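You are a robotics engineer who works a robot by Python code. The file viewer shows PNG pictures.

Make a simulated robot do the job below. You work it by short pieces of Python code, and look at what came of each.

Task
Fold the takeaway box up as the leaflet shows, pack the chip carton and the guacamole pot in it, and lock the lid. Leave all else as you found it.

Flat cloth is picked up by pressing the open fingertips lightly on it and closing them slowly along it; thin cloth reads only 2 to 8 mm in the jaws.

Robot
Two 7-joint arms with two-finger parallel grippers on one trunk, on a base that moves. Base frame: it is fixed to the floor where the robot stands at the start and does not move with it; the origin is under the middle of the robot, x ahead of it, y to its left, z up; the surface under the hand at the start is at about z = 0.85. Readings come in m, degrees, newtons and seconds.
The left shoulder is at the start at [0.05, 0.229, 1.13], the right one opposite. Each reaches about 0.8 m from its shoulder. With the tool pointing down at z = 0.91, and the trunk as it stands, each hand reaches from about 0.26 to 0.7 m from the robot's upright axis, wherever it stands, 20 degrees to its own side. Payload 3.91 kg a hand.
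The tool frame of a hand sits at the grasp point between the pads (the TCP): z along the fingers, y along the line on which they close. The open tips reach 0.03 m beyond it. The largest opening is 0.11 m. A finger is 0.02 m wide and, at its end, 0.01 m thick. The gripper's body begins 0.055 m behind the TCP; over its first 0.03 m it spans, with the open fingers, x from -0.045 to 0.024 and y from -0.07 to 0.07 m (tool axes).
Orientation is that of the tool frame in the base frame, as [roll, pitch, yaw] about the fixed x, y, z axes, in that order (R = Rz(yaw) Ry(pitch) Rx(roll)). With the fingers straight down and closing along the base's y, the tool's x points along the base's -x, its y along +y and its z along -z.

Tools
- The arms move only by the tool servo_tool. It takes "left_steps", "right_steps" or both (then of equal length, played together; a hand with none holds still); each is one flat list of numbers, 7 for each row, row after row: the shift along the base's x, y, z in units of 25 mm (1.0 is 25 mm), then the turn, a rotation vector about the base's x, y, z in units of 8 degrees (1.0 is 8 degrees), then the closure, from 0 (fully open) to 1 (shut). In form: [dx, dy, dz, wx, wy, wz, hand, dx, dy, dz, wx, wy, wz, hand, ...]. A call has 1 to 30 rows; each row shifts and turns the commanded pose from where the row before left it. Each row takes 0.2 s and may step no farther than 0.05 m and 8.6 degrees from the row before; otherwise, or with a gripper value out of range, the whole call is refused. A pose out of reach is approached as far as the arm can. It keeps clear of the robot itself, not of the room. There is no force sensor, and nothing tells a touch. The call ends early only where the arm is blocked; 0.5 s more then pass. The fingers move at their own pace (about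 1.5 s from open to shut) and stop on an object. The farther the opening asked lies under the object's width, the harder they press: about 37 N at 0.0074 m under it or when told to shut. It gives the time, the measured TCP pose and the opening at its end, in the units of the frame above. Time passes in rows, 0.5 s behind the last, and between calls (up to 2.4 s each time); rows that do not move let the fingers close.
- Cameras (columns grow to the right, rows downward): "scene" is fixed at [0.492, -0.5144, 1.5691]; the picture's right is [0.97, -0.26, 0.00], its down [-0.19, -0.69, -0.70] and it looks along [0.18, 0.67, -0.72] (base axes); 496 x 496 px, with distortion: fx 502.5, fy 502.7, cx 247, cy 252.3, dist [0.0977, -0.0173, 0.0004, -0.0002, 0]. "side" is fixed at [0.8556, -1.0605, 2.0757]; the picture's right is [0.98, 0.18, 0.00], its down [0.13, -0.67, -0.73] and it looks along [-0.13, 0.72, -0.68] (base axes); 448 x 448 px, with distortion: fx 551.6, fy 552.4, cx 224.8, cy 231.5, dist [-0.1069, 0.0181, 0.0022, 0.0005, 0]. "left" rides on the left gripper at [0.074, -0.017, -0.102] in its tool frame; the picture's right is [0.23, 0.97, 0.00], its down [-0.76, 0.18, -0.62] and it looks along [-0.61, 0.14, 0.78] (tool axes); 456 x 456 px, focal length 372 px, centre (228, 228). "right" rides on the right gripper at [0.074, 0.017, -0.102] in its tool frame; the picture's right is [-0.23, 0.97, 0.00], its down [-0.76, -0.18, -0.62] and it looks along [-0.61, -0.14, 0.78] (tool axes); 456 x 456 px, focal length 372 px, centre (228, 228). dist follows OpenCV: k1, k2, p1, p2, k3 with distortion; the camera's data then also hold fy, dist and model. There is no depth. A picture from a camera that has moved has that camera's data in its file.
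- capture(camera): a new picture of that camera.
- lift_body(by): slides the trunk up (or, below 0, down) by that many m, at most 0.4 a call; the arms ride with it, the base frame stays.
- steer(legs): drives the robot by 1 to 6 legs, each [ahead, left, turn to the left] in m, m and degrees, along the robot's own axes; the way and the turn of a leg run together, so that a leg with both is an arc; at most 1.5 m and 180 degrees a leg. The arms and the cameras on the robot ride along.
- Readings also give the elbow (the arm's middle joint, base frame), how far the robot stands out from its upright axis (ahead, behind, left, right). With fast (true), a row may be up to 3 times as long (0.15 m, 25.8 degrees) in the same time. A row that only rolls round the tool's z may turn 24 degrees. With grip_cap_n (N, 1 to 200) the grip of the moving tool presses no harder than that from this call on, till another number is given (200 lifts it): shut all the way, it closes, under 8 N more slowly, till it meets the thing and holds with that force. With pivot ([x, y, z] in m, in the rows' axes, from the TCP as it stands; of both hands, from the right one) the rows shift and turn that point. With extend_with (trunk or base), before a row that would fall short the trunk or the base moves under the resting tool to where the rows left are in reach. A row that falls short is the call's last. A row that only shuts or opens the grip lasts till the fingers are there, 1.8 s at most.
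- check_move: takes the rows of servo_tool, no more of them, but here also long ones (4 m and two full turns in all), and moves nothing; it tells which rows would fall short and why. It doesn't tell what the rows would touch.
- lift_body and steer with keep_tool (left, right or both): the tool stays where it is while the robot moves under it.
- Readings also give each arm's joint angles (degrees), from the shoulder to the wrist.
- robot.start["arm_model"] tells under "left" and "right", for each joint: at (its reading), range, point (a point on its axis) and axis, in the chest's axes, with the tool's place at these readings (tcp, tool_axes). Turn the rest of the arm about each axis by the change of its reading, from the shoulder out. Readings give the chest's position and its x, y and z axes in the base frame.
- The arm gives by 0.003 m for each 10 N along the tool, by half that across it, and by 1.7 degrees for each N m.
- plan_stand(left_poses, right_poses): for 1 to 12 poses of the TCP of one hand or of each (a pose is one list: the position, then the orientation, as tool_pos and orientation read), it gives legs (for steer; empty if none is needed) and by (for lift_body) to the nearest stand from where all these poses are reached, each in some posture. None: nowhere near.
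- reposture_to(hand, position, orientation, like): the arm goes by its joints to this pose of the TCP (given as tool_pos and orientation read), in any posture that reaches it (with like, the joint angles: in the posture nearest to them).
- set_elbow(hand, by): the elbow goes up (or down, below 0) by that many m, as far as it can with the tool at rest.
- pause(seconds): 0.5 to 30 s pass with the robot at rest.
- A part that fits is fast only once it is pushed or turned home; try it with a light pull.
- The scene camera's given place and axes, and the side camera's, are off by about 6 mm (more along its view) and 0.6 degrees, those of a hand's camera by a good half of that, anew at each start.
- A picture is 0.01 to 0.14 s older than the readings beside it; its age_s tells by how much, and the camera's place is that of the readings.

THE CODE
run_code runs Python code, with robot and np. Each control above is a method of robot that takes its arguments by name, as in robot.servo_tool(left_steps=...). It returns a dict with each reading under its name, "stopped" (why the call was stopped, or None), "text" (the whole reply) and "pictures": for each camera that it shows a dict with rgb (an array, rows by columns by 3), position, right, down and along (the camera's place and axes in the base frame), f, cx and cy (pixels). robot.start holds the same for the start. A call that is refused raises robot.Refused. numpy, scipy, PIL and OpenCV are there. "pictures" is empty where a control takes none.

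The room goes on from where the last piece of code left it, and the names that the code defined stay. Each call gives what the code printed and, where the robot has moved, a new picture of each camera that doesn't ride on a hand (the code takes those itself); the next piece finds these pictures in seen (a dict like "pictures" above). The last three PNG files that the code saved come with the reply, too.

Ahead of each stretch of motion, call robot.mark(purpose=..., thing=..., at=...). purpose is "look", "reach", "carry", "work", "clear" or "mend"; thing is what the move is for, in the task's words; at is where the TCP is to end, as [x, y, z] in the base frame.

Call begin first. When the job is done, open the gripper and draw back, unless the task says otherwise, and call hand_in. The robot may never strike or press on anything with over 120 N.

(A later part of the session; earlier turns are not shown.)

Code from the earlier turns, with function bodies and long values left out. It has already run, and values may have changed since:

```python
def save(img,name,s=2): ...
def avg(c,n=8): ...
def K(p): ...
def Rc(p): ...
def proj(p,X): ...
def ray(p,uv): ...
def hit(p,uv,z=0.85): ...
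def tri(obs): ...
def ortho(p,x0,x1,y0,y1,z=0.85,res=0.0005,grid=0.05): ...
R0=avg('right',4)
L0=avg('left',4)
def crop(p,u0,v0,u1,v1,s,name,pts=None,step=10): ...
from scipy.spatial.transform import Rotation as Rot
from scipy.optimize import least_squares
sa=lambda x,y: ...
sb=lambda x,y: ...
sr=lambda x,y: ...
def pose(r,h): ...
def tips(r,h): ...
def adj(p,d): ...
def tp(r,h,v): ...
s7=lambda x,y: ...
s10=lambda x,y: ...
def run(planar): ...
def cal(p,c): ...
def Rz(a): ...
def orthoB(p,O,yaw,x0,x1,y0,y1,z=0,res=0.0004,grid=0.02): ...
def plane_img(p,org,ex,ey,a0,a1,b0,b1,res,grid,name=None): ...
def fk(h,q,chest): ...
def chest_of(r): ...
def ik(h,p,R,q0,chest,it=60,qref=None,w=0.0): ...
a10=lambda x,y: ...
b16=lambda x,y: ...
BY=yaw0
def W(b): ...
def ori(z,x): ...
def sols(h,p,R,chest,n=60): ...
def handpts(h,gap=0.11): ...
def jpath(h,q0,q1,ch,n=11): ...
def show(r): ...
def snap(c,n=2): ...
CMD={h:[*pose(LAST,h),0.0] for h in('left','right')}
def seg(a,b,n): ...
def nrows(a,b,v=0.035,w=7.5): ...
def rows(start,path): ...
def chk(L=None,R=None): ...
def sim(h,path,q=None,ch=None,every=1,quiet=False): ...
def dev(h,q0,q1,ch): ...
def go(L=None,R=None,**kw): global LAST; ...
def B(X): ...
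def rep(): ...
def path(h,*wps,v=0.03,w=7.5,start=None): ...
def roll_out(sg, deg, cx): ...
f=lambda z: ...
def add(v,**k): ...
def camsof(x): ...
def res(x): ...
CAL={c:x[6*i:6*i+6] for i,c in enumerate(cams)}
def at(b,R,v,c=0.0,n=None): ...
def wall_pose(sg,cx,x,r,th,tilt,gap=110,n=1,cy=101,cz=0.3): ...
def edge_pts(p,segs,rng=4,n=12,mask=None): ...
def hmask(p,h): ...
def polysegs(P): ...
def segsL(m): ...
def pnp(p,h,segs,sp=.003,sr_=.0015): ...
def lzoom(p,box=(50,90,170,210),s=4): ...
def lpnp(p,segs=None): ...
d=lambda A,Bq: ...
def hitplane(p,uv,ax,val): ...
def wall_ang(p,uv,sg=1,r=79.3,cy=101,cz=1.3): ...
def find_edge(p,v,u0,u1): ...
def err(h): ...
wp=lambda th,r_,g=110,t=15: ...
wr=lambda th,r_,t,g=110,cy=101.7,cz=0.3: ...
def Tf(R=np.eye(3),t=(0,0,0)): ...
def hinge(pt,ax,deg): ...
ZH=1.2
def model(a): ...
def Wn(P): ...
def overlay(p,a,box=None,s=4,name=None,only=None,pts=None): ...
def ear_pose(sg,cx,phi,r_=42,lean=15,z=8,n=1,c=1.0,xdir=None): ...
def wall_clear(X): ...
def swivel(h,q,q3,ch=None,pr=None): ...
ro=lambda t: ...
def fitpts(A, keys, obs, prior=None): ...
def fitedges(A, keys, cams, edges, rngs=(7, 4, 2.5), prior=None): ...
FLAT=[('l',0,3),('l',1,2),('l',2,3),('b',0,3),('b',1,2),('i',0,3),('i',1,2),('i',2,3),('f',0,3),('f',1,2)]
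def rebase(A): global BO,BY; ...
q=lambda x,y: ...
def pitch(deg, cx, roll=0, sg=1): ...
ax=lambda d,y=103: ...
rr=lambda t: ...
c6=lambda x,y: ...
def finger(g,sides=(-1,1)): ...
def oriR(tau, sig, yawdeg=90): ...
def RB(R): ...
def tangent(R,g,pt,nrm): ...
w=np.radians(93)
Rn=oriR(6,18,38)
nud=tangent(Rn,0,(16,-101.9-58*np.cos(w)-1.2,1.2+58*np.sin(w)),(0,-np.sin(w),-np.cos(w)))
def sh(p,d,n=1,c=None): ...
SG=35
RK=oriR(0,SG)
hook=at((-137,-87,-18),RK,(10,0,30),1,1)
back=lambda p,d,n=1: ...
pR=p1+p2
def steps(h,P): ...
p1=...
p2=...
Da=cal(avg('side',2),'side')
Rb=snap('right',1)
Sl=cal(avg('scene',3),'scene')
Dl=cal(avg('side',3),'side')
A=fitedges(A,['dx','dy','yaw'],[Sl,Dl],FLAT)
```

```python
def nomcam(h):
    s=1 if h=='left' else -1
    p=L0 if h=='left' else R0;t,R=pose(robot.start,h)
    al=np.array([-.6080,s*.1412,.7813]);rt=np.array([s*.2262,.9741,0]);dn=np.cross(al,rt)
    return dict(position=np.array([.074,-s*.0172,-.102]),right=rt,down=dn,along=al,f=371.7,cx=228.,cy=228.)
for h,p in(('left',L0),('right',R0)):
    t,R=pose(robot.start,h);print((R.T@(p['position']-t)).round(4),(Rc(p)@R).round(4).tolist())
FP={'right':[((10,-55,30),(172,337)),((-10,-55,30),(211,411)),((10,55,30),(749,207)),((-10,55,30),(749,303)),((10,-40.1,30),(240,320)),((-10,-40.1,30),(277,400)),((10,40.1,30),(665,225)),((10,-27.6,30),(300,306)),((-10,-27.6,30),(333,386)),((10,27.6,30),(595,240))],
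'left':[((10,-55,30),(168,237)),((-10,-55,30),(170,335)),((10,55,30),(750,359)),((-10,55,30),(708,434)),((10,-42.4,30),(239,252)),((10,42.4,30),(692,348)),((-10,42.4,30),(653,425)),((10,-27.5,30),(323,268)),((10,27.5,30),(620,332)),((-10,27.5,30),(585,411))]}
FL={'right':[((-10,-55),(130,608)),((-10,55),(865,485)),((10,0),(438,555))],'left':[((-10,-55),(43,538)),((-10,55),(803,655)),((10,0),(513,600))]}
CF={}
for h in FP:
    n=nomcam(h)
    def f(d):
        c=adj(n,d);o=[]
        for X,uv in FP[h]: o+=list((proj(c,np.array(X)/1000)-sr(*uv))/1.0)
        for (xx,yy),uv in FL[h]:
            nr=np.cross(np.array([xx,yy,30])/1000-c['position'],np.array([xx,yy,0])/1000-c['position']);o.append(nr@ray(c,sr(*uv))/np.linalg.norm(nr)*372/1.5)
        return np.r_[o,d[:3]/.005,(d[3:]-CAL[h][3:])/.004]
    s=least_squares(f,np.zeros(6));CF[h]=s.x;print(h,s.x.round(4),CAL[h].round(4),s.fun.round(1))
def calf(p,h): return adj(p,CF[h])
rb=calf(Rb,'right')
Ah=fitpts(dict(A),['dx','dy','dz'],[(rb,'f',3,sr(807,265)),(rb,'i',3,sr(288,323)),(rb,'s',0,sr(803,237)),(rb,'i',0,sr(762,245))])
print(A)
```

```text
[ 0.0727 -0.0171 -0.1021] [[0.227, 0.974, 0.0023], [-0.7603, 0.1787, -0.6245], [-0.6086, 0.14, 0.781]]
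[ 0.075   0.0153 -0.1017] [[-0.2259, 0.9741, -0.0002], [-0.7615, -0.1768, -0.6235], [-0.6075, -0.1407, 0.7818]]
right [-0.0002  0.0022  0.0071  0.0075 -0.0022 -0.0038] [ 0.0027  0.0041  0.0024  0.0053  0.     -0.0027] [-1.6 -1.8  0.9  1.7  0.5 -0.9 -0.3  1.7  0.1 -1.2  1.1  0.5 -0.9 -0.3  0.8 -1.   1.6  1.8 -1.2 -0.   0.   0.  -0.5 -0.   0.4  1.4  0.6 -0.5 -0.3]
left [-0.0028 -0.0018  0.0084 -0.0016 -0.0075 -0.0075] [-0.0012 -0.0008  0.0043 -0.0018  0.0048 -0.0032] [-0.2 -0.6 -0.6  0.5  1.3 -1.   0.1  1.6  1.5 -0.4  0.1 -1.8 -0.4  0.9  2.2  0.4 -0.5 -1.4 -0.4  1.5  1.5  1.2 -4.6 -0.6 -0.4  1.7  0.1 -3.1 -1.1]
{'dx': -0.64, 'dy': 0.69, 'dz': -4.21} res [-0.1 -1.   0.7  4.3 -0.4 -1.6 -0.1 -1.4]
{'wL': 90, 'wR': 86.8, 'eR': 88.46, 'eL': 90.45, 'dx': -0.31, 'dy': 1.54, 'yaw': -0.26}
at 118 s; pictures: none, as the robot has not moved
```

```python
for h in FP:
    CF[h]=CF[h]+np.r_[Rc(nomcam(h))@np.array([0,0,-.002]),0,0,0]
A.update(dx=-0.4,dy=1.0,yaw=-0.26,wR=90);A=rebase(A)
av=lambda d:np.array([-np.cos(np.radians(d)),0,np.sin(np.radians(d))]);nv=lambda d:np.array([-np.sin(np.radians(d)),0,-np.cos(np.radians(d))])
def chain(al,be,f1=0.6):
    H1=np.array([-1,0,1.2])+78*av(al);H2=H1+6*av(al+f1*be);return H1,H2,av(al+be),nv(al+be)
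def roll_path(keys,p0,slip=None):
    # keys: (alpha,beta,tau,sigma,tip y,slip)
    K_=np.array(keys,float);F0=finger(0);out=[];p=np.array(p0,float);Rp=RB(oriR(*K_[0,2:4]));ch0=chain(*K_[0,:2])
    for k in range(len(K_)-1):
        for s in np.arange(1,11)/10:
            al,be,tau,sig,ty,sl=K_[k]*(1-s)+K_[k+1]*s;R=RB(oriR(tau,sig));H1,H2,u,n=chain(al,be)
            py=ty-30*R[1,2];F=F0@R.T;ok=np.where(F[:,1]+py>-97.3)[0];i=ok[np.argmin(F[ok]@n)]
            rho=(p+Rp@F0[i]-ch0[1])@ch0[2]+K_[k+1,5]/10
            q=H2+rho*u+1.2*n-F[i];q[1]=py;p=q;Rp=R;ch0=(H1,H2,u,n)
        print(K_[k+1],'contact',F0[i],'rho %.0f'%rho,'tip rho %.0f'%((p+R@[0,0,30]-H2)@u),'tcp',p.round())
        out.append([W(p),oriR(tau,sig),1,1])
    return out
keys=[(0,0,0,35,-95,0),(4,2,0,35,-95,0),(12,6,2,35,-93,0),(21,10,5,34,-91,0),(30,14,9,32,-89,0),(39,17,14,30,-87,0),(48,19,19,27,-85,0),(57,19,23,24,-83,0),(66,19,26,21,-82,0),(75,19,28,18,-82,0),(83,20,29,16,-82,0),(90,22,29,14,-82,0)]
st1=roll_path(keys,B(CMD['right'][0]))
pR=path('right',*st1);steps('right',pR);chk(R=pR);sim('right',pR,every=2);
```

```text
frame [ 0.5186 -0.0001  0.8512] 1.37
[  4.   2.   0.  35. -95.   0.] contact [10. 10. 12.] rho 41 tip rho 49 tcp [-136. -112.   14.]
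[ 12.   6.   2.  35. -93.   0.] contact [10. 15.  9.] rho 37 tip rho 43 tcp [-134. -110.   30.]
[ 21.  10.   5.  34. -91.   0.] contact [10. 15.  6.] rho 38 tip rho 35 tcp [-128. -108.   49.]
[ 30.  14.   9.  32. -89.   0.] contact [10. 15.  1.] rho 41 tip rho 26 tcp [-118. -105.   65.]
[ 39.  17.  14.  30. -87.   0.] contact [10. 15. -5.] rho 45 tip rho 18 tcp [-105. -102.   79.]
[ 48.  19.  19.  27. -85.   0.] contact [ 10.  15. -14.] rho 53 tip rho 11 tcp [-88. -98.  92.]
[ 57.  19.  23.  24. -83.   0.] contact [10. 15. 10.] rho 32 tip rho 8 tcp [-72. -94. 101.]
[ 66.  19.  26.  21. -82.   0.] contact [10.   9.3 27.5] rho 14 tip rho 6 tcp [-57. -92. 108.]
[ 75.  19.  28.  18. -82.   0.] contact [-10.    9.3  27.5] rho 8 tip rho 4 tcp [-43. -90. 112.]
[ 83.  20.  29.  16. -82.   0.] contact [-10.    9.3  27.5] rho 8 tip rho 3 tcp [-31. -89. 114.]
[ 90.  22.  29.  14. -82.   0.] contact [-10.    7.5  29.2] rho 5 tip rho 1 tcp [-19. -88. 114.]
[-136. -112.   14.] tip [-136.  -95.  -10.] 14 0.3 0.0
[-134. -110.   30.] tip [-133.  -93.    6.] 16 2.0 0.0
[-128. -108.   49.] tip [-125.  -91.   24.] 19 3.2 0.0
[-118. -105.   65.] tip [-114.  -89.   40.] 19 4.5 0.0
[-105. -102.   79.] tip [-98. -87.  54.] 20 5.4 0.0
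[-88. -98.  92.] tip [-78. -85.  67.] 22 5.8 0.0
[-72. -94. 101.] tip [-60. -83.  76.] 19 5.0 0.0
[-57. -92. 108.] tip [-44. -82.  83.] 17 4.2 0.0
[-43. -90. 112.] tip [-29. -82.  87.] 14 3.6 0.0
[-31. -89. 114.] tip [-16. -82.  89.] 13 2.2 0.0
[-19. -88. 114.] tip [ -5. -82.  89.] 11 2.0 0.0
every row is in reach
   0 [  22.   53.  -63.  128. -120.   56.  -31.] e0.000 [ 0.25 -0.49  1.05] wall 0.90
   2 [  24.   53.  -61.  134. -126.   60.  -23.] e0.000 [ 0.26 -0.49  1.05] wall 0.90
   4 [  27.   49.  -60.  139. -137.   69.  -13.] e0.000 [ 0.28 -0.48  1.04] wall 0.89
   6 [  32.   42.  -61.  139. -147.   80.   -9.] e0.000 [ 0.3  -0.45  1.03] wall 0.87
   8 [  37.   37.  -63.  136. -151.   88.   -9.] e0.000 [ 0.33 -0.43  1.03] wall 0.85
   10 [  40.   34.  -64.  131. -151.   91.  -11.] e0.000 [ 0.35 -0.41  1.03] wall 0.83
at 118 s; pictures: scene, side
```

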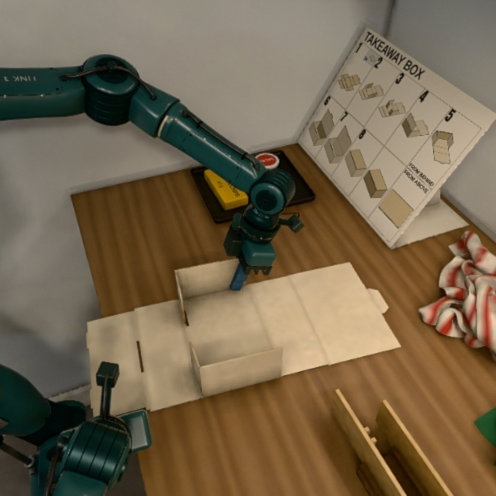

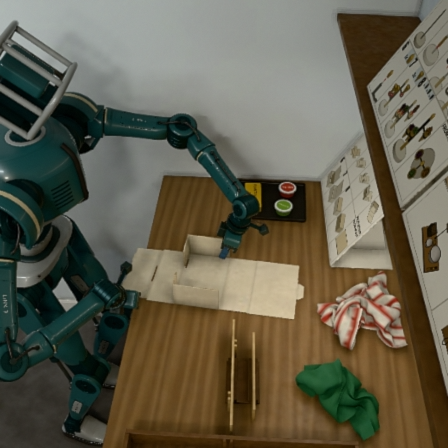

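```python
keys=[(0,0,0,35,-95,0),(4,2,0,35,-95,0),(12,6,2,35,-93,0),(21,10,5,34,-91,0),(30,14,9,32,-89,1),(39,17,14,30,-87,2),(48,19,19,27,-85,3),(57,20,23,24,-83,3),(66,21,26,21,-82,3),(75,22,28,18,-82,3),(83,24,29,15,-82,3),(90,27,29,12,-82,3)]
st1=roll_path(keys,B(CMD['right'][0]))
pR=path('right',*st1);c=chk(R=pR)
robot.mark(purpose='work',thing='front wall of the box',at=list(pR[-1][0]))
if 'every row' in c['text']:
    go(R=pR)
    Rb=snap('right',1);Sl=cal(avg('scene',3),'scene');Dl=cal(avg('side',3),'side')
    A.update(f=90,s=16,i=11)
    overlay(calf(Rb,'right'),A,None,2,'r.png');overlay(Sl,A,(110,210,310,420),5,'b.png');overlay(Dl,A,(110,200,240,330),8,'a.png');
```

```text
[  4.   2.   0.  35. -95.   0.] contact [10. 10. 12.] rho 41 tip rho 49 tcp [-136. -112.   14.]
[ 12.   6.   2.  35. -93.   0.] contact [10. 15.  9.] rho 37 tip rho 43 tcp [-134. -110.   30.]
[ 21.  10.   5.  34. -91.   0.] contact [10. 15.  6.] rho 38 tip rho 35 tcp [-128. -108.   49.]
[ 30.  14.   9.  32. -89.   1.] contact [10. 15.  1.] rho 42 tip rho 27 tcp [-119. -105.   66.]
[ 39.  17.  14.  30. -87.   2.] contact [10. 15. -5.] rho 48 tip rho 21 tcp [-107. -102.   82.]
[ 48.  19.  19.  27. -85.   3.] contact [ 10.  15. -14.] rho 59 tip rho 17 tcp [-90. -98.  98.]
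[ 57.  20.  23.  24. -83.   3.] contact [10. 15. 10.] rho 41 tip rho 16 tcp [-74. -94. 110.]
[ 66.  21.  26.  21. -82.   3.] contact [10.   9.3 27.5] rho 27 tip rho 17 tcp [-57. -92. 120.]
[ 75.  22.  28.  18. -82.   3.] contact [-10.    9.3  27.5] rho 23 tip rho 19 tcp [-41. -90. 127.]
[ 83.  24.  29.  15. -82.   3.] contact [-10.    9.3  27.5] rho 26 tip rho 20 tcp [-25. -89. 131.]
[ 90.  27.  29.  12. -82.   3.] contact [-10.    7.5  29.2] rho 26 tip rho 21 tcp [ -9. -87. 132.]
every row is in reach
L box [117.5 102.1  33.8] err [ 1.9  3.2 -0.1] [-0.3  0.6  0.9] gap 0.0024 q [  82.   16. -111.   56.  110.  -81. -141.] el [0.47 0.27 1.18]
R box [ -9.8 -88.  131.6] err [-0.6 -0.6 -0.8] [-0.2  0.3 -0.1] gap 0.0002 q [  44.   32.  -63.  130. -148.   95.  -12.] el [ 0.37 -0.4   1.04]
t 120.4 chest [0.1209, -0.0244, 1.2316]
at 120 s; pictures: scene, side, r.png, b.png, a.png
```

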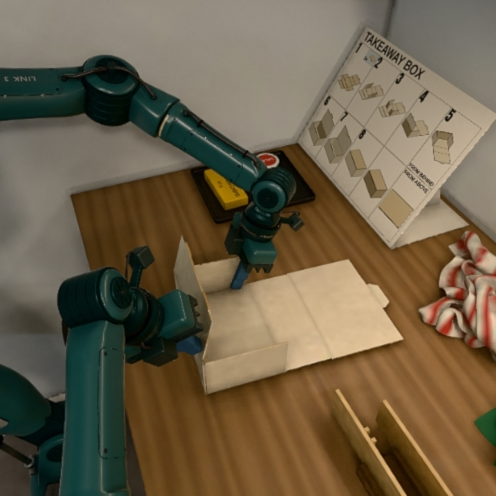

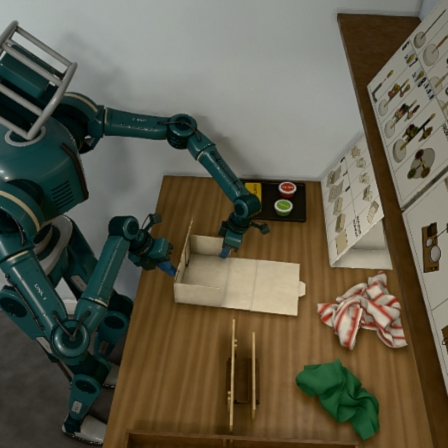

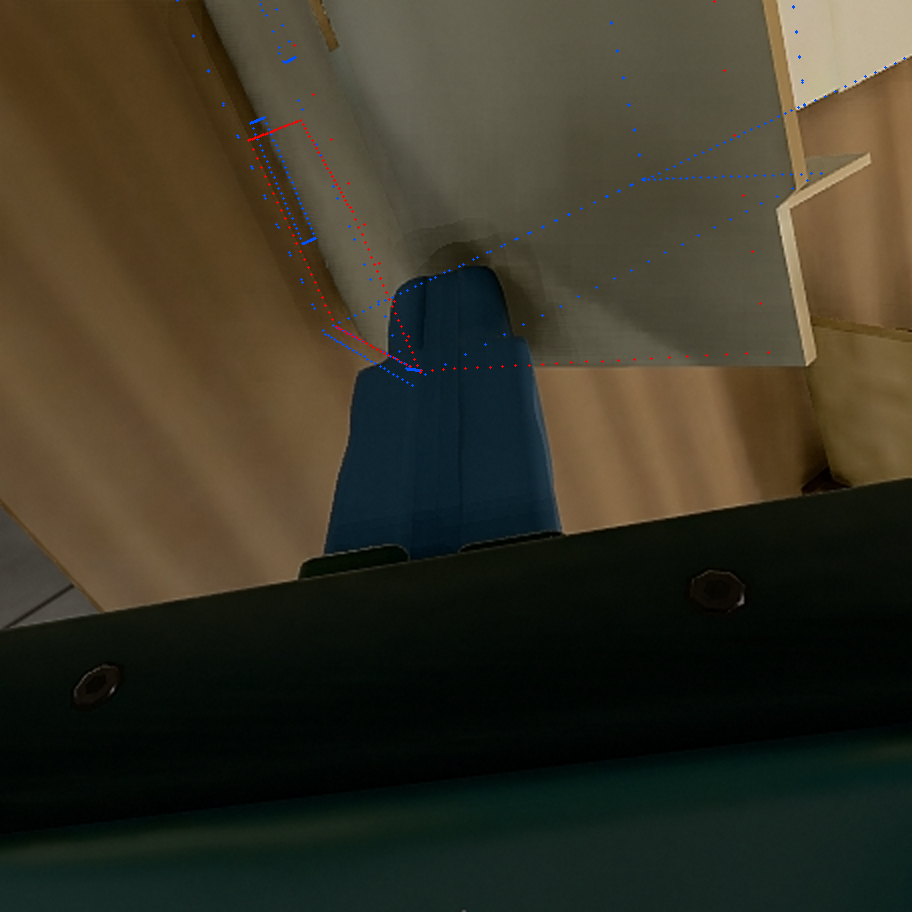

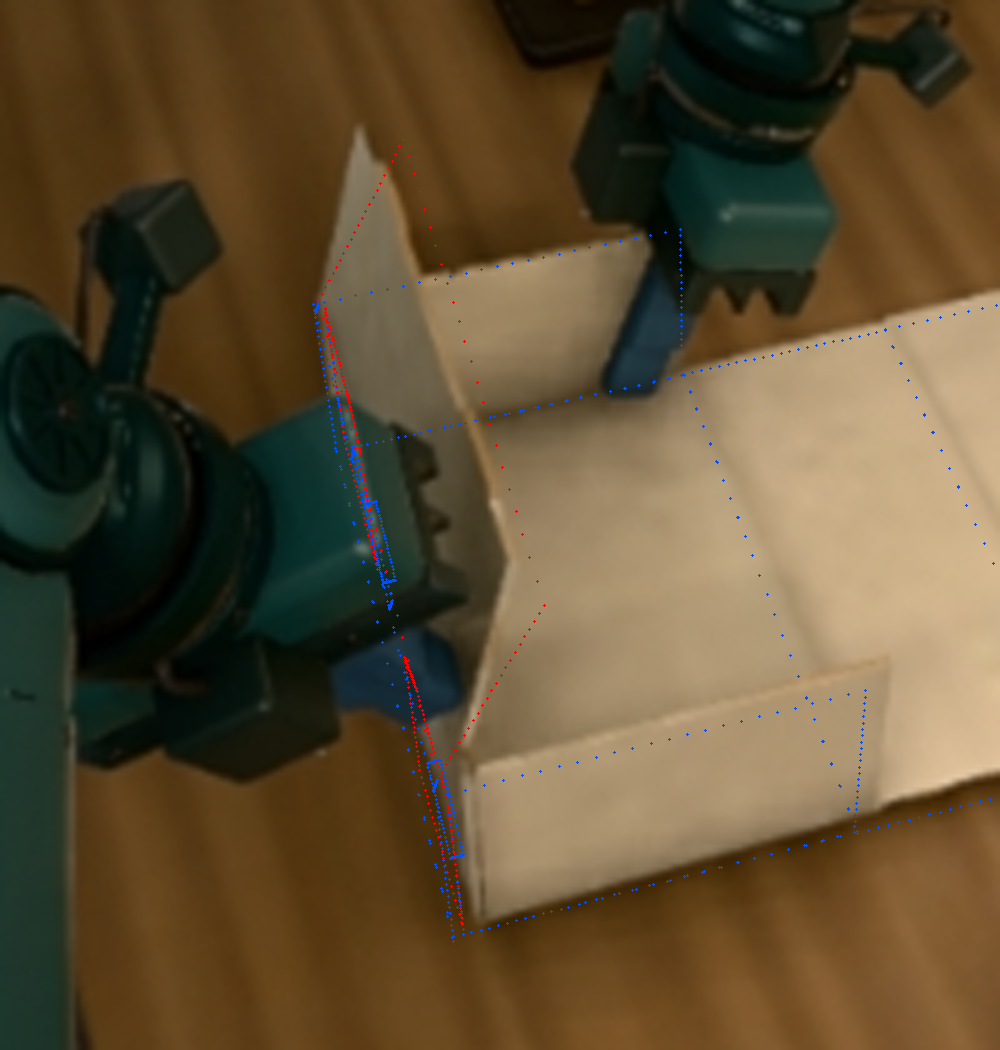

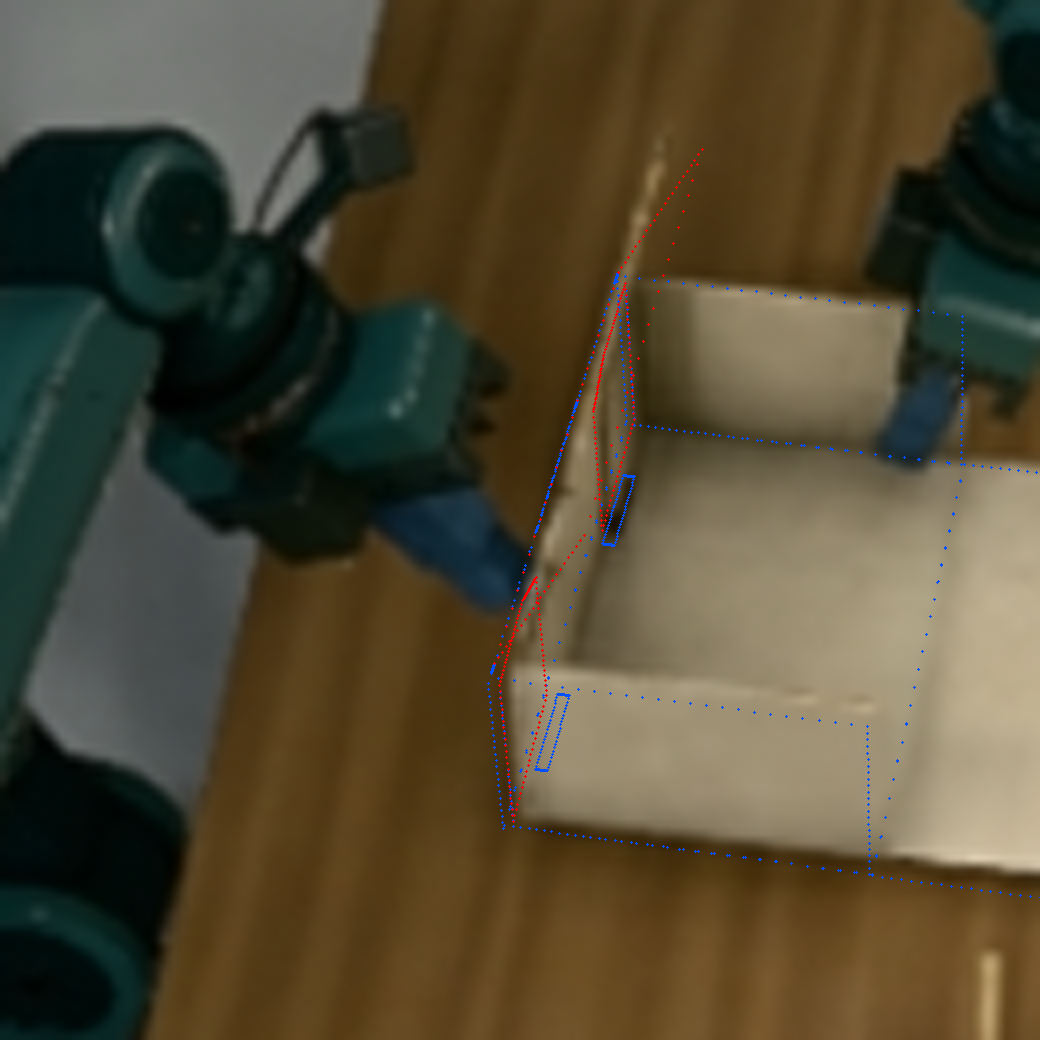

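```python
def model(a):
    g=lambda k:a.get(k,0)
    T0=Tf(Rot.from_euler('z',g('yaw'),degrees=True).as_matrix(),(g('dx'),g('dy')-0.4,g('dz')))@hinge((0,101.5,0),(-1,0,0),g('rx'))@hinge((132,0,0),(0,1,0),g('ry'))
    out={}
    def put(n,T,P): out[n]=np.array([(T@[x,y,ZH,1])[:3] for x,y in P])
    put('base',T0,[(-1,-101.5),(132,-101.5),(132,101.5),(-1,101.5)])
    for s,n in((1,'L'),(-1,'R')):
        put('slot'+n,T0,[(4,s*38),(8.4,s*38),(8.4,s*74.3),(4,s*74.3)])
        T=T0@hinge((0,s*101.5,ZH),(s,0,0),g('w'+n));put('w'+n,T,[(2,s*101.5),(131,s*101.5),(131,s*180.8),(2,s*180.8)])
        T=T@hinge((2.8,0,ZH),(0,1,0),g('e'+n));put('e'+n,T,[(2.8,s*104.7),(2.8,s*177.5),(-37,s*177.5),(-57,s*168),(-57,s*104.7)])
    T=T0@hinge((-1,0,ZH),(0,1,0),g('f'));put('f',T,[(-1,-103),(-1,103),(-79,103),(-79,-103)])
    T=T@hinge((-79,0,ZH),(0,1,0),g('s'));put('s',T,[(-79,-98.5),(-79,98.5),(-85,98.5),(-85,-98.5)]);put('slotT',T,[(-79.7,-31.7),(-79.7,31.7),(-83.7,31.7),(-83.7,-31.7)])
    T=T@hinge((-85,0,ZH),(0,1,0),g('i'));put('i',T,[(-85,-98.5),(-85,98.5),(-162,97),(-162,-97)])
    for s,n in((1,'L'),(-1,'R')): put('itab'+n,T,[(-162,s*39),(-165,s*39),(-165,s*73),(-162,s*73)])
    T=T0@hinge((132,0,ZH),(0,-1,0),g('b'));put('b',T,[(132,-102),(132,102),(213,102),(213,-102)])
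    T=T@hinge((213,0,ZH),(0,-1,0),g('l'));put('l',T,[(213,-102.5),(213,102.5),(344,102.5),(344,-102.5)])
    T=T@hinge((344,0,ZH),(0,-1,0),g('t'));put('t',T,[(344,-30),(344,30),(352,30),(364,21),(364,-21),(352,-30)])
    return out
c5=lambda x,y:(110+(x+.5)/5-.5,210+(y+.5)/5-.5);c8=lambda x,y:(110+(x+.5)/8-.5,200+(y+.5)/8-.5)
rb=calf(Rb,'right')
A1=fitedges(dict(A,dx=4,yaw=1.5,dy=0),['dx','dy','yaw','rx'],[Sl,Dl],[('l',0,3),('l',1,2),('l',2,3),('b',0,3),('b',1,2),('wR',0,1)])
A1=fitpts(dict(A1,s=5,i=5),['dx','dy','yaw','rx','ry','f','s','i','wR'],[(Sl,'i',2,c5(360,127)),(Sl,'i',3,c5(513,556)),(Sl,'wR',2,c5(888,657)),(Sl,'f',2,c5(318,298)),(Sl,'wR',3,c5(475,765)),(Sl,'wR',0,c5(485,922)),(rb,'i',3,sr(810,362)),(rb,'wR',2,sr(869,158)),(rb,'slotT',3,sr(338,47)),(Dl,'wR',(0,1),c8(700,838))],prior=dict(dx=1,dy=1,yaw=3,s=.05,i=.05))
overlay(rb,A1,None,2,'r.png');overlay(Sl,A1,(110,210,410,420),4,'b.png');
```

```text
{'dx': 4.52, 'dy': -1.33, 'yaw': 1.78, 'rx': 1.91} 160 med 0.2
{'dx': 4.56, 'dy': -4.33, 'yaw': 1.77, 'rx': 2.61, 'ry': -0.08, 'f': 90.88, 's': 18.72, 'i': -4.33, 'wR': 88.5} res [ 0.6 -0.1  0.7  2.2  0.1  1.1  0.5  1.3 -1.   2.6  0.4  0.5  0.6  1.   0.2 -1.1 -1.2 -2.6 -0.2]
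at 120 s; pictures: r.png, b.png
```

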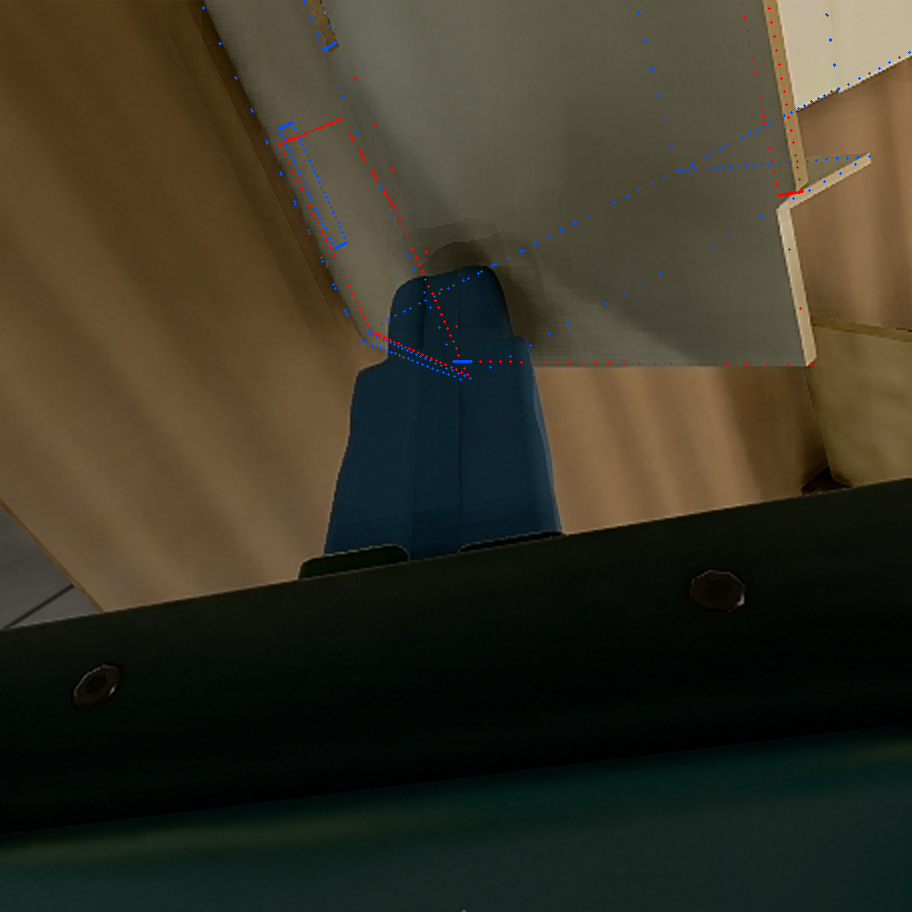

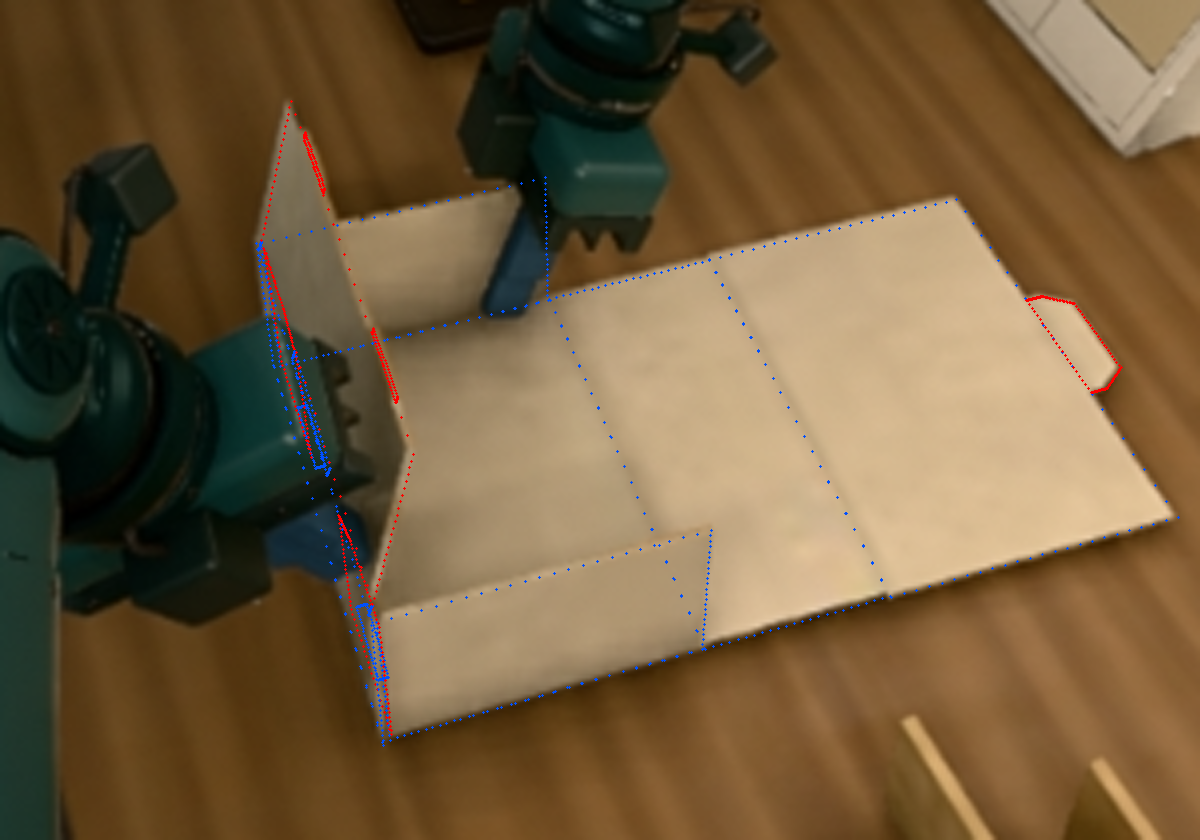

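```python
def roll2(keys,p0):
    # keys: alpha,beta,tau,sigma,tip y,slip,gap,ox,oz
    K_=np.array(keys,float);out=[];p=np.array(p0,float)
    def st(k):
        H1,H2,u,n=chain(k[0],k[1],0.55);o=np.array([k[7],0,k[8]]);return RB(oriR(k[2],k[3])),finger(k[6],(1,)),H2+o,u,n
    Rp,Fp,Hp,up,_=st(K_[0])
    for k in range(len(K_)-1):
        for s in np.arange(1,11)/10:
            kk=K_[k]*(1-s)+K_[k+1]*s;R,F0,H2,u,n=st(kk);F=F0@R.T;i=np.argmin(F@n)
            rho=(p+Rp@Fp[i]-Hp)@up+K_[k+1,5]/10
            q=H2+rho*u+1.2*n-F[i];q[1]=kk[4]-30*R[1,2];p=q;Rp,Fp,Hp,up=R,F0,H2,u
        g=kk[6];print(K_[k+1],'contact',F0[i],'rho %.0f'%rho,'tcp',p.round(),'P',(p+R@[0,g/2,30]).round(),'N',(p+R@[0,-g/2,30]).round(1))
        out.append([W(p),oriR(kk[2],kk[3]),1-g/110,1])
    return out
keys=[(91,15,29,12,-82,0,0,7,7),(91,26,29,11,-82,0,0,7,4),(91,38,29,9,-81,1,8,7,2),(91,50,29,7,-81,2,16,6,0),(91,62,29,5,-80,2,24,6,0),(91,74,29,4,-80,2,31,5,0),(91,86,28,3,-80,2,36,4,0),(91,96,25,2,-80,2,36,3,0)]
st2=roll2(keys,B(CMD['right'][0]))
pR=path('right',*st2);steps('right',pR);chk(R=pR);sim('right',pR,every=2);
```

```text
[ 91.  26.  29.  11. -82.   0.   0.   7.   4.] contact [-10.    7.5  29.2] rho 17 tcp [ -5. -87. 128.] P [  9. -82. 102.] N [  9.4 -82.  102.3]
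[ 91.  38.  29.   9. -81.   1.   8.   7.   2.] contact [-10.   11.5  29.2] rho 18 tcp [ -4. -85. 123.] P [ 14. -81.  99.] N [  6.8 -80.7  94.9]
[ 91.  50.  29.   7. -81.   2.  16.   6.   0.] contact [-10.  13.  30.] rho 17 tcp [ -4. -84. 117.] P [ 18. -81.  95.] N [  3.6 -80.5  87.4]
[ 91.  62.  29.   5. -80.   2.  24.   6.   0.] contact [-10.  12.  30.] rho 14 tcp [ -3. -82. 113.] P [ 22. -81.  93.] N [  1.1 -79.5  81. ]
[ 91.  74.  29.   4. -80.   2.  31.   5.   0.] contact [-10.   15.5  30. ] rho 16 tcp [ -3. -82. 108.] P [ 25. -81.  90.] N [ -2.3 -79.5  74.8]
[ 91.  86.  28.   3. -80.   2.  36.   4.   0.] contact [-10.  18.  30.] rho 18 tcp [ -3. -81. 104.] P [ 27. -80.  86.] N [ -4.7 -79.6  69. ]
[ 91.  96.  25.   2. -80.   2.  36.   3.   0.] contact [-10.  18.  30.] rho 20 tcp [ -0. -81. 101.] P [ 29. -80.  82.] N [ -4.1 -79.7  66.6]
[ -5. -87. 128.] tip [  9. -82. 102.] 6 1.0 0.0
[ -4. -85. 123.] tip [ 10. -81.  97.] 6 2.0 8.0
[ -4. -84. 117.] tip [ 11. -81.  91.] 6 2.0 16.0
[ -3. -82. 113.] tip [ 12. -80.  87.] 5 2.0 24.0
[ -3. -82. 108.] tip [ 11. -80.  82.] 4 1.0 31.0
[ -3. -81. 104.] tip [ 11. -80.  77.] 5 1.4 36.0
[ -0. -81. 101.] tip [ 12. -80.  74.] 4 3.2 36.0
every row is in reach
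   0 [  45.   31.  -64.  129. -149.   95.  -13.] e0.000 [ 0.37 -0.4   1.04] wall 0.83
   2 [  45.   29.  -67.  127. -151.   98.  -13.] e0.000 [ 0.38 -0.39  1.04] wall 0.82
   4 [  46.   27.  -69.  125. -153.   99.  -13.] e0.000 [ 0.38 -0.38  1.04] wall 0.81
   6 [  47.   26.  -68.  121. -149.  101.  -15.] e0.000 [ 0.38 -0.37  1.04] wall 0.80
at 120 s; pictures: scene, side
```

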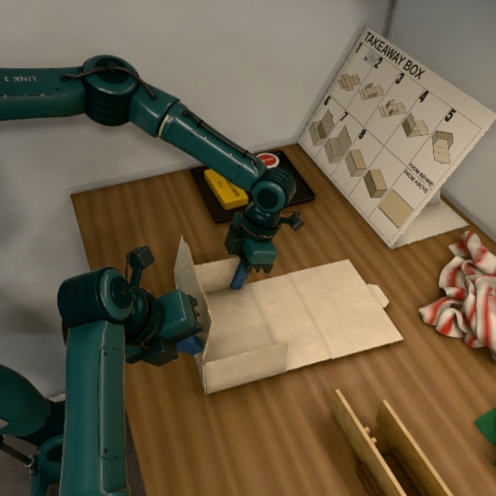

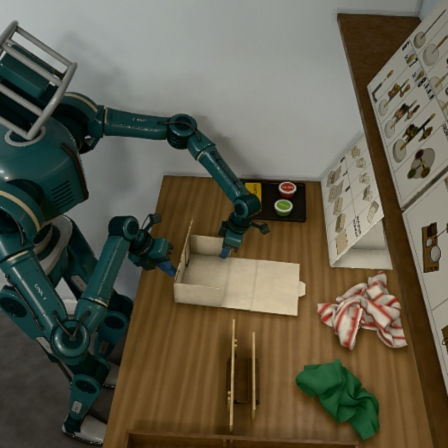

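```python
keys=[(91,15,29,12,-82,0,0,7,7),(91,16,29,11,-82,8,0,7,9),(91,20,29,10,-81,8,0,8,10),(91,27,29,9,-80,7,0,8,10),(91,37,29,8,-80,2,8,7,6),(91,48,29,6,-80,1,18,6,2),(91,59,29,5,-80,1,28,6,0),(91,70,29,4,-80,1,38,5,0),(91,81,28,3,-80,1,46,4,0),(91,92,25,2,-80,1,50,3,0)]
st2=roll2(keys,B(CMD['right'][0]))
def lag(P,h):
    c=[CMD[h][2]]+[p[2] for p in P];return [[p[0],p[1],c[i]] for i,p in enumerate(P)]+[list(P[-1][:3])]
pR=lag(path('right',*st2),'right');c=chk(R=pR)
robot.mark(purpose='work',thing='inner wall of the box',at=list(pR[-1][0]))
if 'every row' in c['text']:
    go(R=pR)
    Rb=snap('right',1);Sl=cal(avg('scene',3),'scene');Dl=cal(avg('side',3),'side')
    REAR=[('l',0,3),('l',1,2),('l',2,3),('b',0,3),('b',1,2),('wR',0,1)]
    A1=fitedges(dict(A,dx=2,yaw=1,dy=0,f=91,s=50,i=42),['dx','dy','yaw'],[Sl,Dl],REAR)
    overlay(calf(Rb,'right'),A1,None,2,'r.png');overlay(Sl,A1,(110,210,310,420),5,'b.png');overlay(Dl,A1,(110,200,240,330),8,'a.png');
```

```text
[ 91.  16.  29.  11. -82.   8.   0.   7.   9.] contact [-10.    9.3  27.5] rho 27 tcp [ -6. -87. 142.] P [  8. -82. 116.] N [  8.3 -82.  116. ]
[ 91.  20.  29.  10. -81.   8.   0.   8.  10.] contact [-10.    7.5  29.2] rho 33 tcp [ -0. -86. 150.] P [ 14. -81. 124.] N [ 14.1 -81.  123.7]
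[ 91.  27.  29.   9. -80.   7.   0.   8.  10.] contact [-10.    7.5  29.2] rho 40 tcp [  7. -84. 154.] P [ 22. -80. 128.] N [ 21.5 -80.  128.1]
[ 91.  37.  29.   8. -80.   2.   8.   7.   6.] contact [-10.   11.5  29.2] rho 42 tcp [ 10. -84. 146.] P [ 28. -80. 122.] N [ 21.3 -79.7 117.8]
[ 91.  48.  29.   6. -80.   1.  18.   6.   2.] contact [-10.  14.  30.] rho 40 tcp [ 12. -83. 134.] P [ 34. -80. 113.] N [ 18.7 -79.5 103.8]
[ 91.  59.  29.   5. -80.   1.  28.   6.   0.] contact [-10.  19.  30.] rho 41 tcp [ 14. -82. 124.] P [ 41. -81. 104.] N [ 16.  -79.4  90.8]
[ 91.  70.  29.   4. -80.   1.  38.   5.   0.] contact [-10.  19.  30.] rho 37 tcp [ 13. -82. 115.] P [ 44. -81.  98.] N [ 10.9 -79.4  79.4]
[ 91.  81.  28.   3. -80.   1.  46.   4.   0.] contact [-10.  23.  30.] rho 38 tcp [ 12. -81. 106.] P [ 46. -81.  90.] N [  5.8 -79.4  68.9]
[ 91.  92.  25.   2. -80.   1.  50.   3.   0.] contact [-10.  25.  30.] rho 39 tcp [ 12. -81.  99.] P [ 47. -80.  82.] N [  2.1 -79.6  61.3]
every row is in reach
L box [118.8 100.9  33.2] err [ 3.2  2.1 -0.7] [0.8 0.2 1.4] gap 0.0028 q [  82.   16. -112.   56.  109.  -80. -140.] el [0.47 0.27 1.18]
R box [ 11.1 -82.4 101.5] err [-1.  -1.5  2.5] [ 0.  -0.4 -0.3] gap 0.0501 q [  52.   27.  -72.  119. -146.   98.  -13.] el [ 0.4  -0.38  1.06]
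t 122.9 chest [0.1205, -0.0245, 1.2323]
{'dx': 8.11, 'dy': -6.24, 'yaw': 4.03} 160 med 0.2
at 123 s; pictures: scene, side, r.png, b.png, a.png
```

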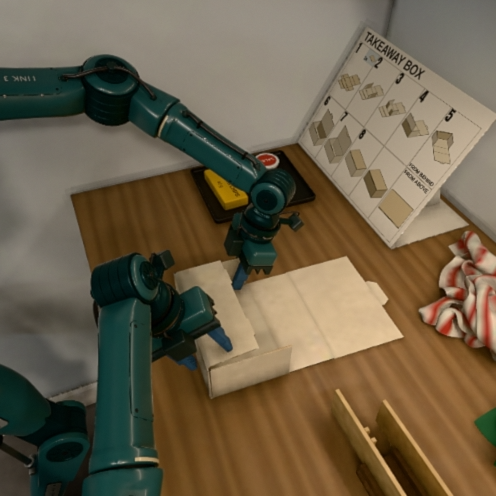

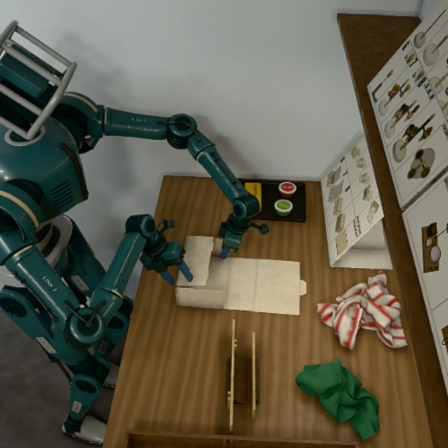

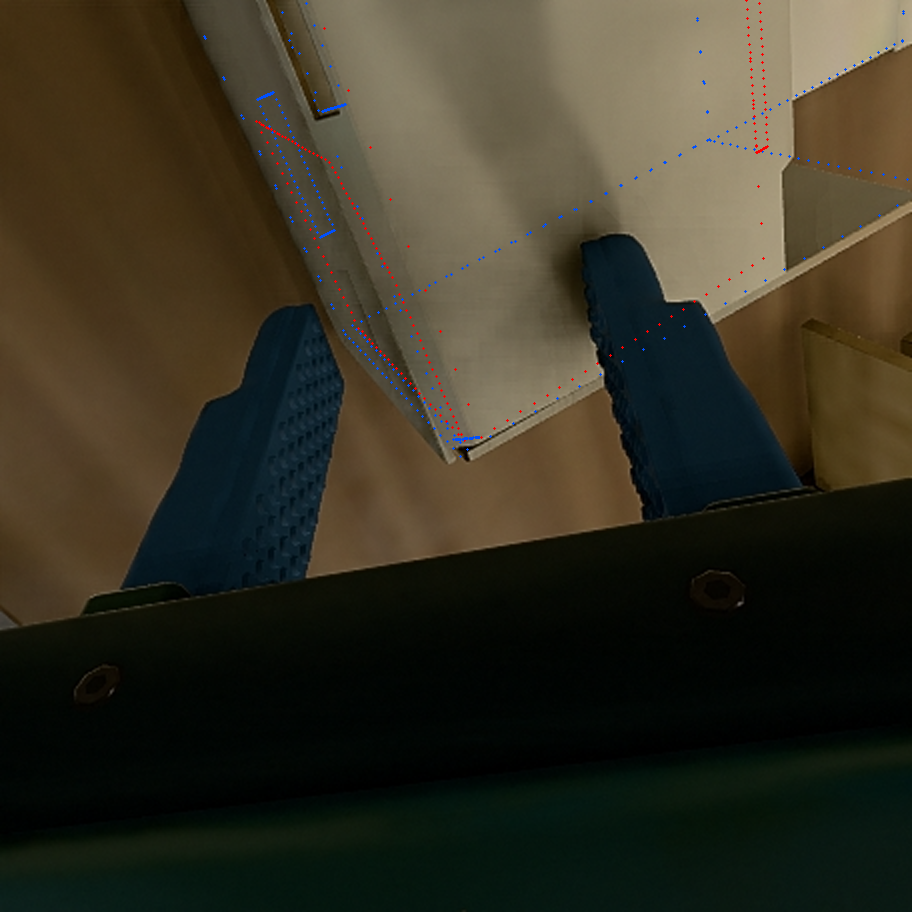

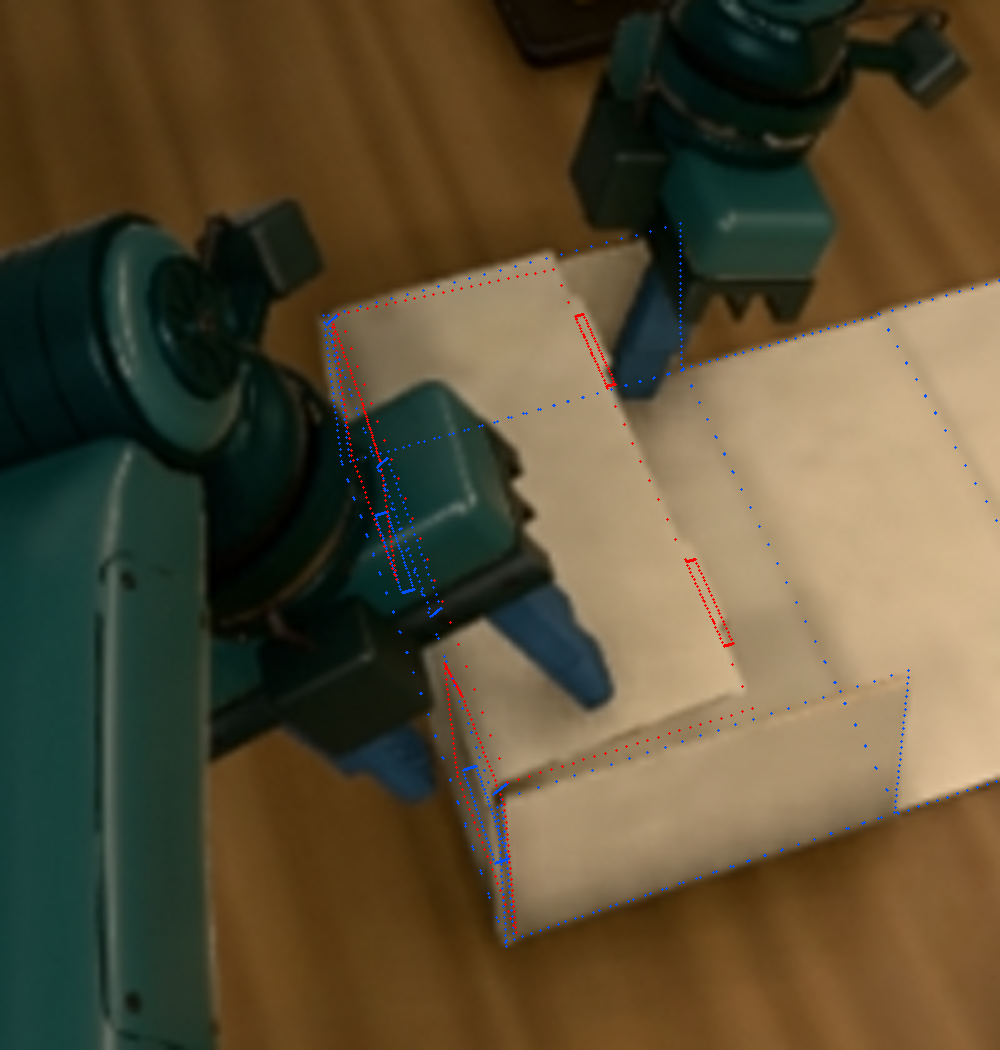

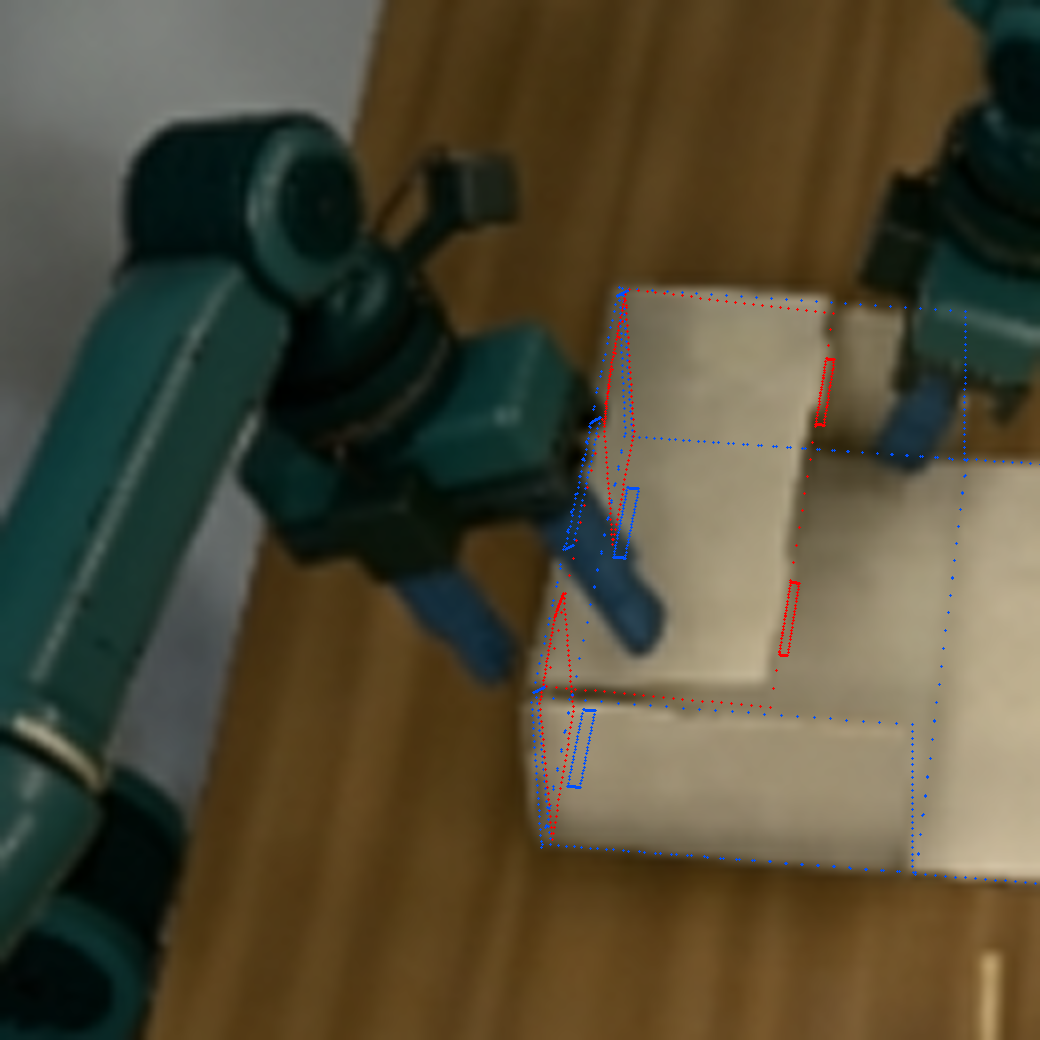

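```python
rb=calf(Rb,'right')
A2=fitpts(dict(A1,s=50,i=35),['dx','dy','yaw','dz','f','s','i','wR'],[(Sl,'i',2,c5(553,252)),(Sl,'i',3,c5(744,690)),(Sl,'wR',2,c5(906,675)),(Sl,'f',2,c5(321,316)),(Sl,'wR',3,c5(506,795)),(Sl,'wR',0,c5(514,942)),(rb,'f',3,sr(451,460)),(rb,'wR',3,sr(470,456)),(rb,'wR',(2,3),sr(905,209)),(rb,'slotT',3,sr(339,112)),(rb,'slotT',0,sr(316,118)),(rb,'i',(2,3),sr(784,220)),(Dl,'i',3,c8(767,680)),(Dl,'i',2,c8(832,292))],prior=dict(dx=1,dy=1,yaw=4,dz=1,s=.05,i=.05))
overlay(rb,A2,None,2,'r.png');overlay(Sl,A2,(110,210,310,420),5,'b.png');crop(Rb,120,20,290,250,5,'c.png')
```

```text
{'dx': 8.42, 'dy': -6.61, 'yaw': 3.83, 'dz': 0.22, 'f': 89.76, 's': 50.03, 'i': 36.66, 'wR': 89.17} res [-0.7  0.2  0.7  0.9  1.  -0.  -0.2  0.1 -0.8  1.6 -0.  -0.5  1.4  0.7 -0.2 -0.3 -0.2 -0.7 -0.4 -0.5 -0.2  0.6 -0.4  1.3 -0.3  0.6]
at 123 s; pictures: r.png, b.png, c.png
```

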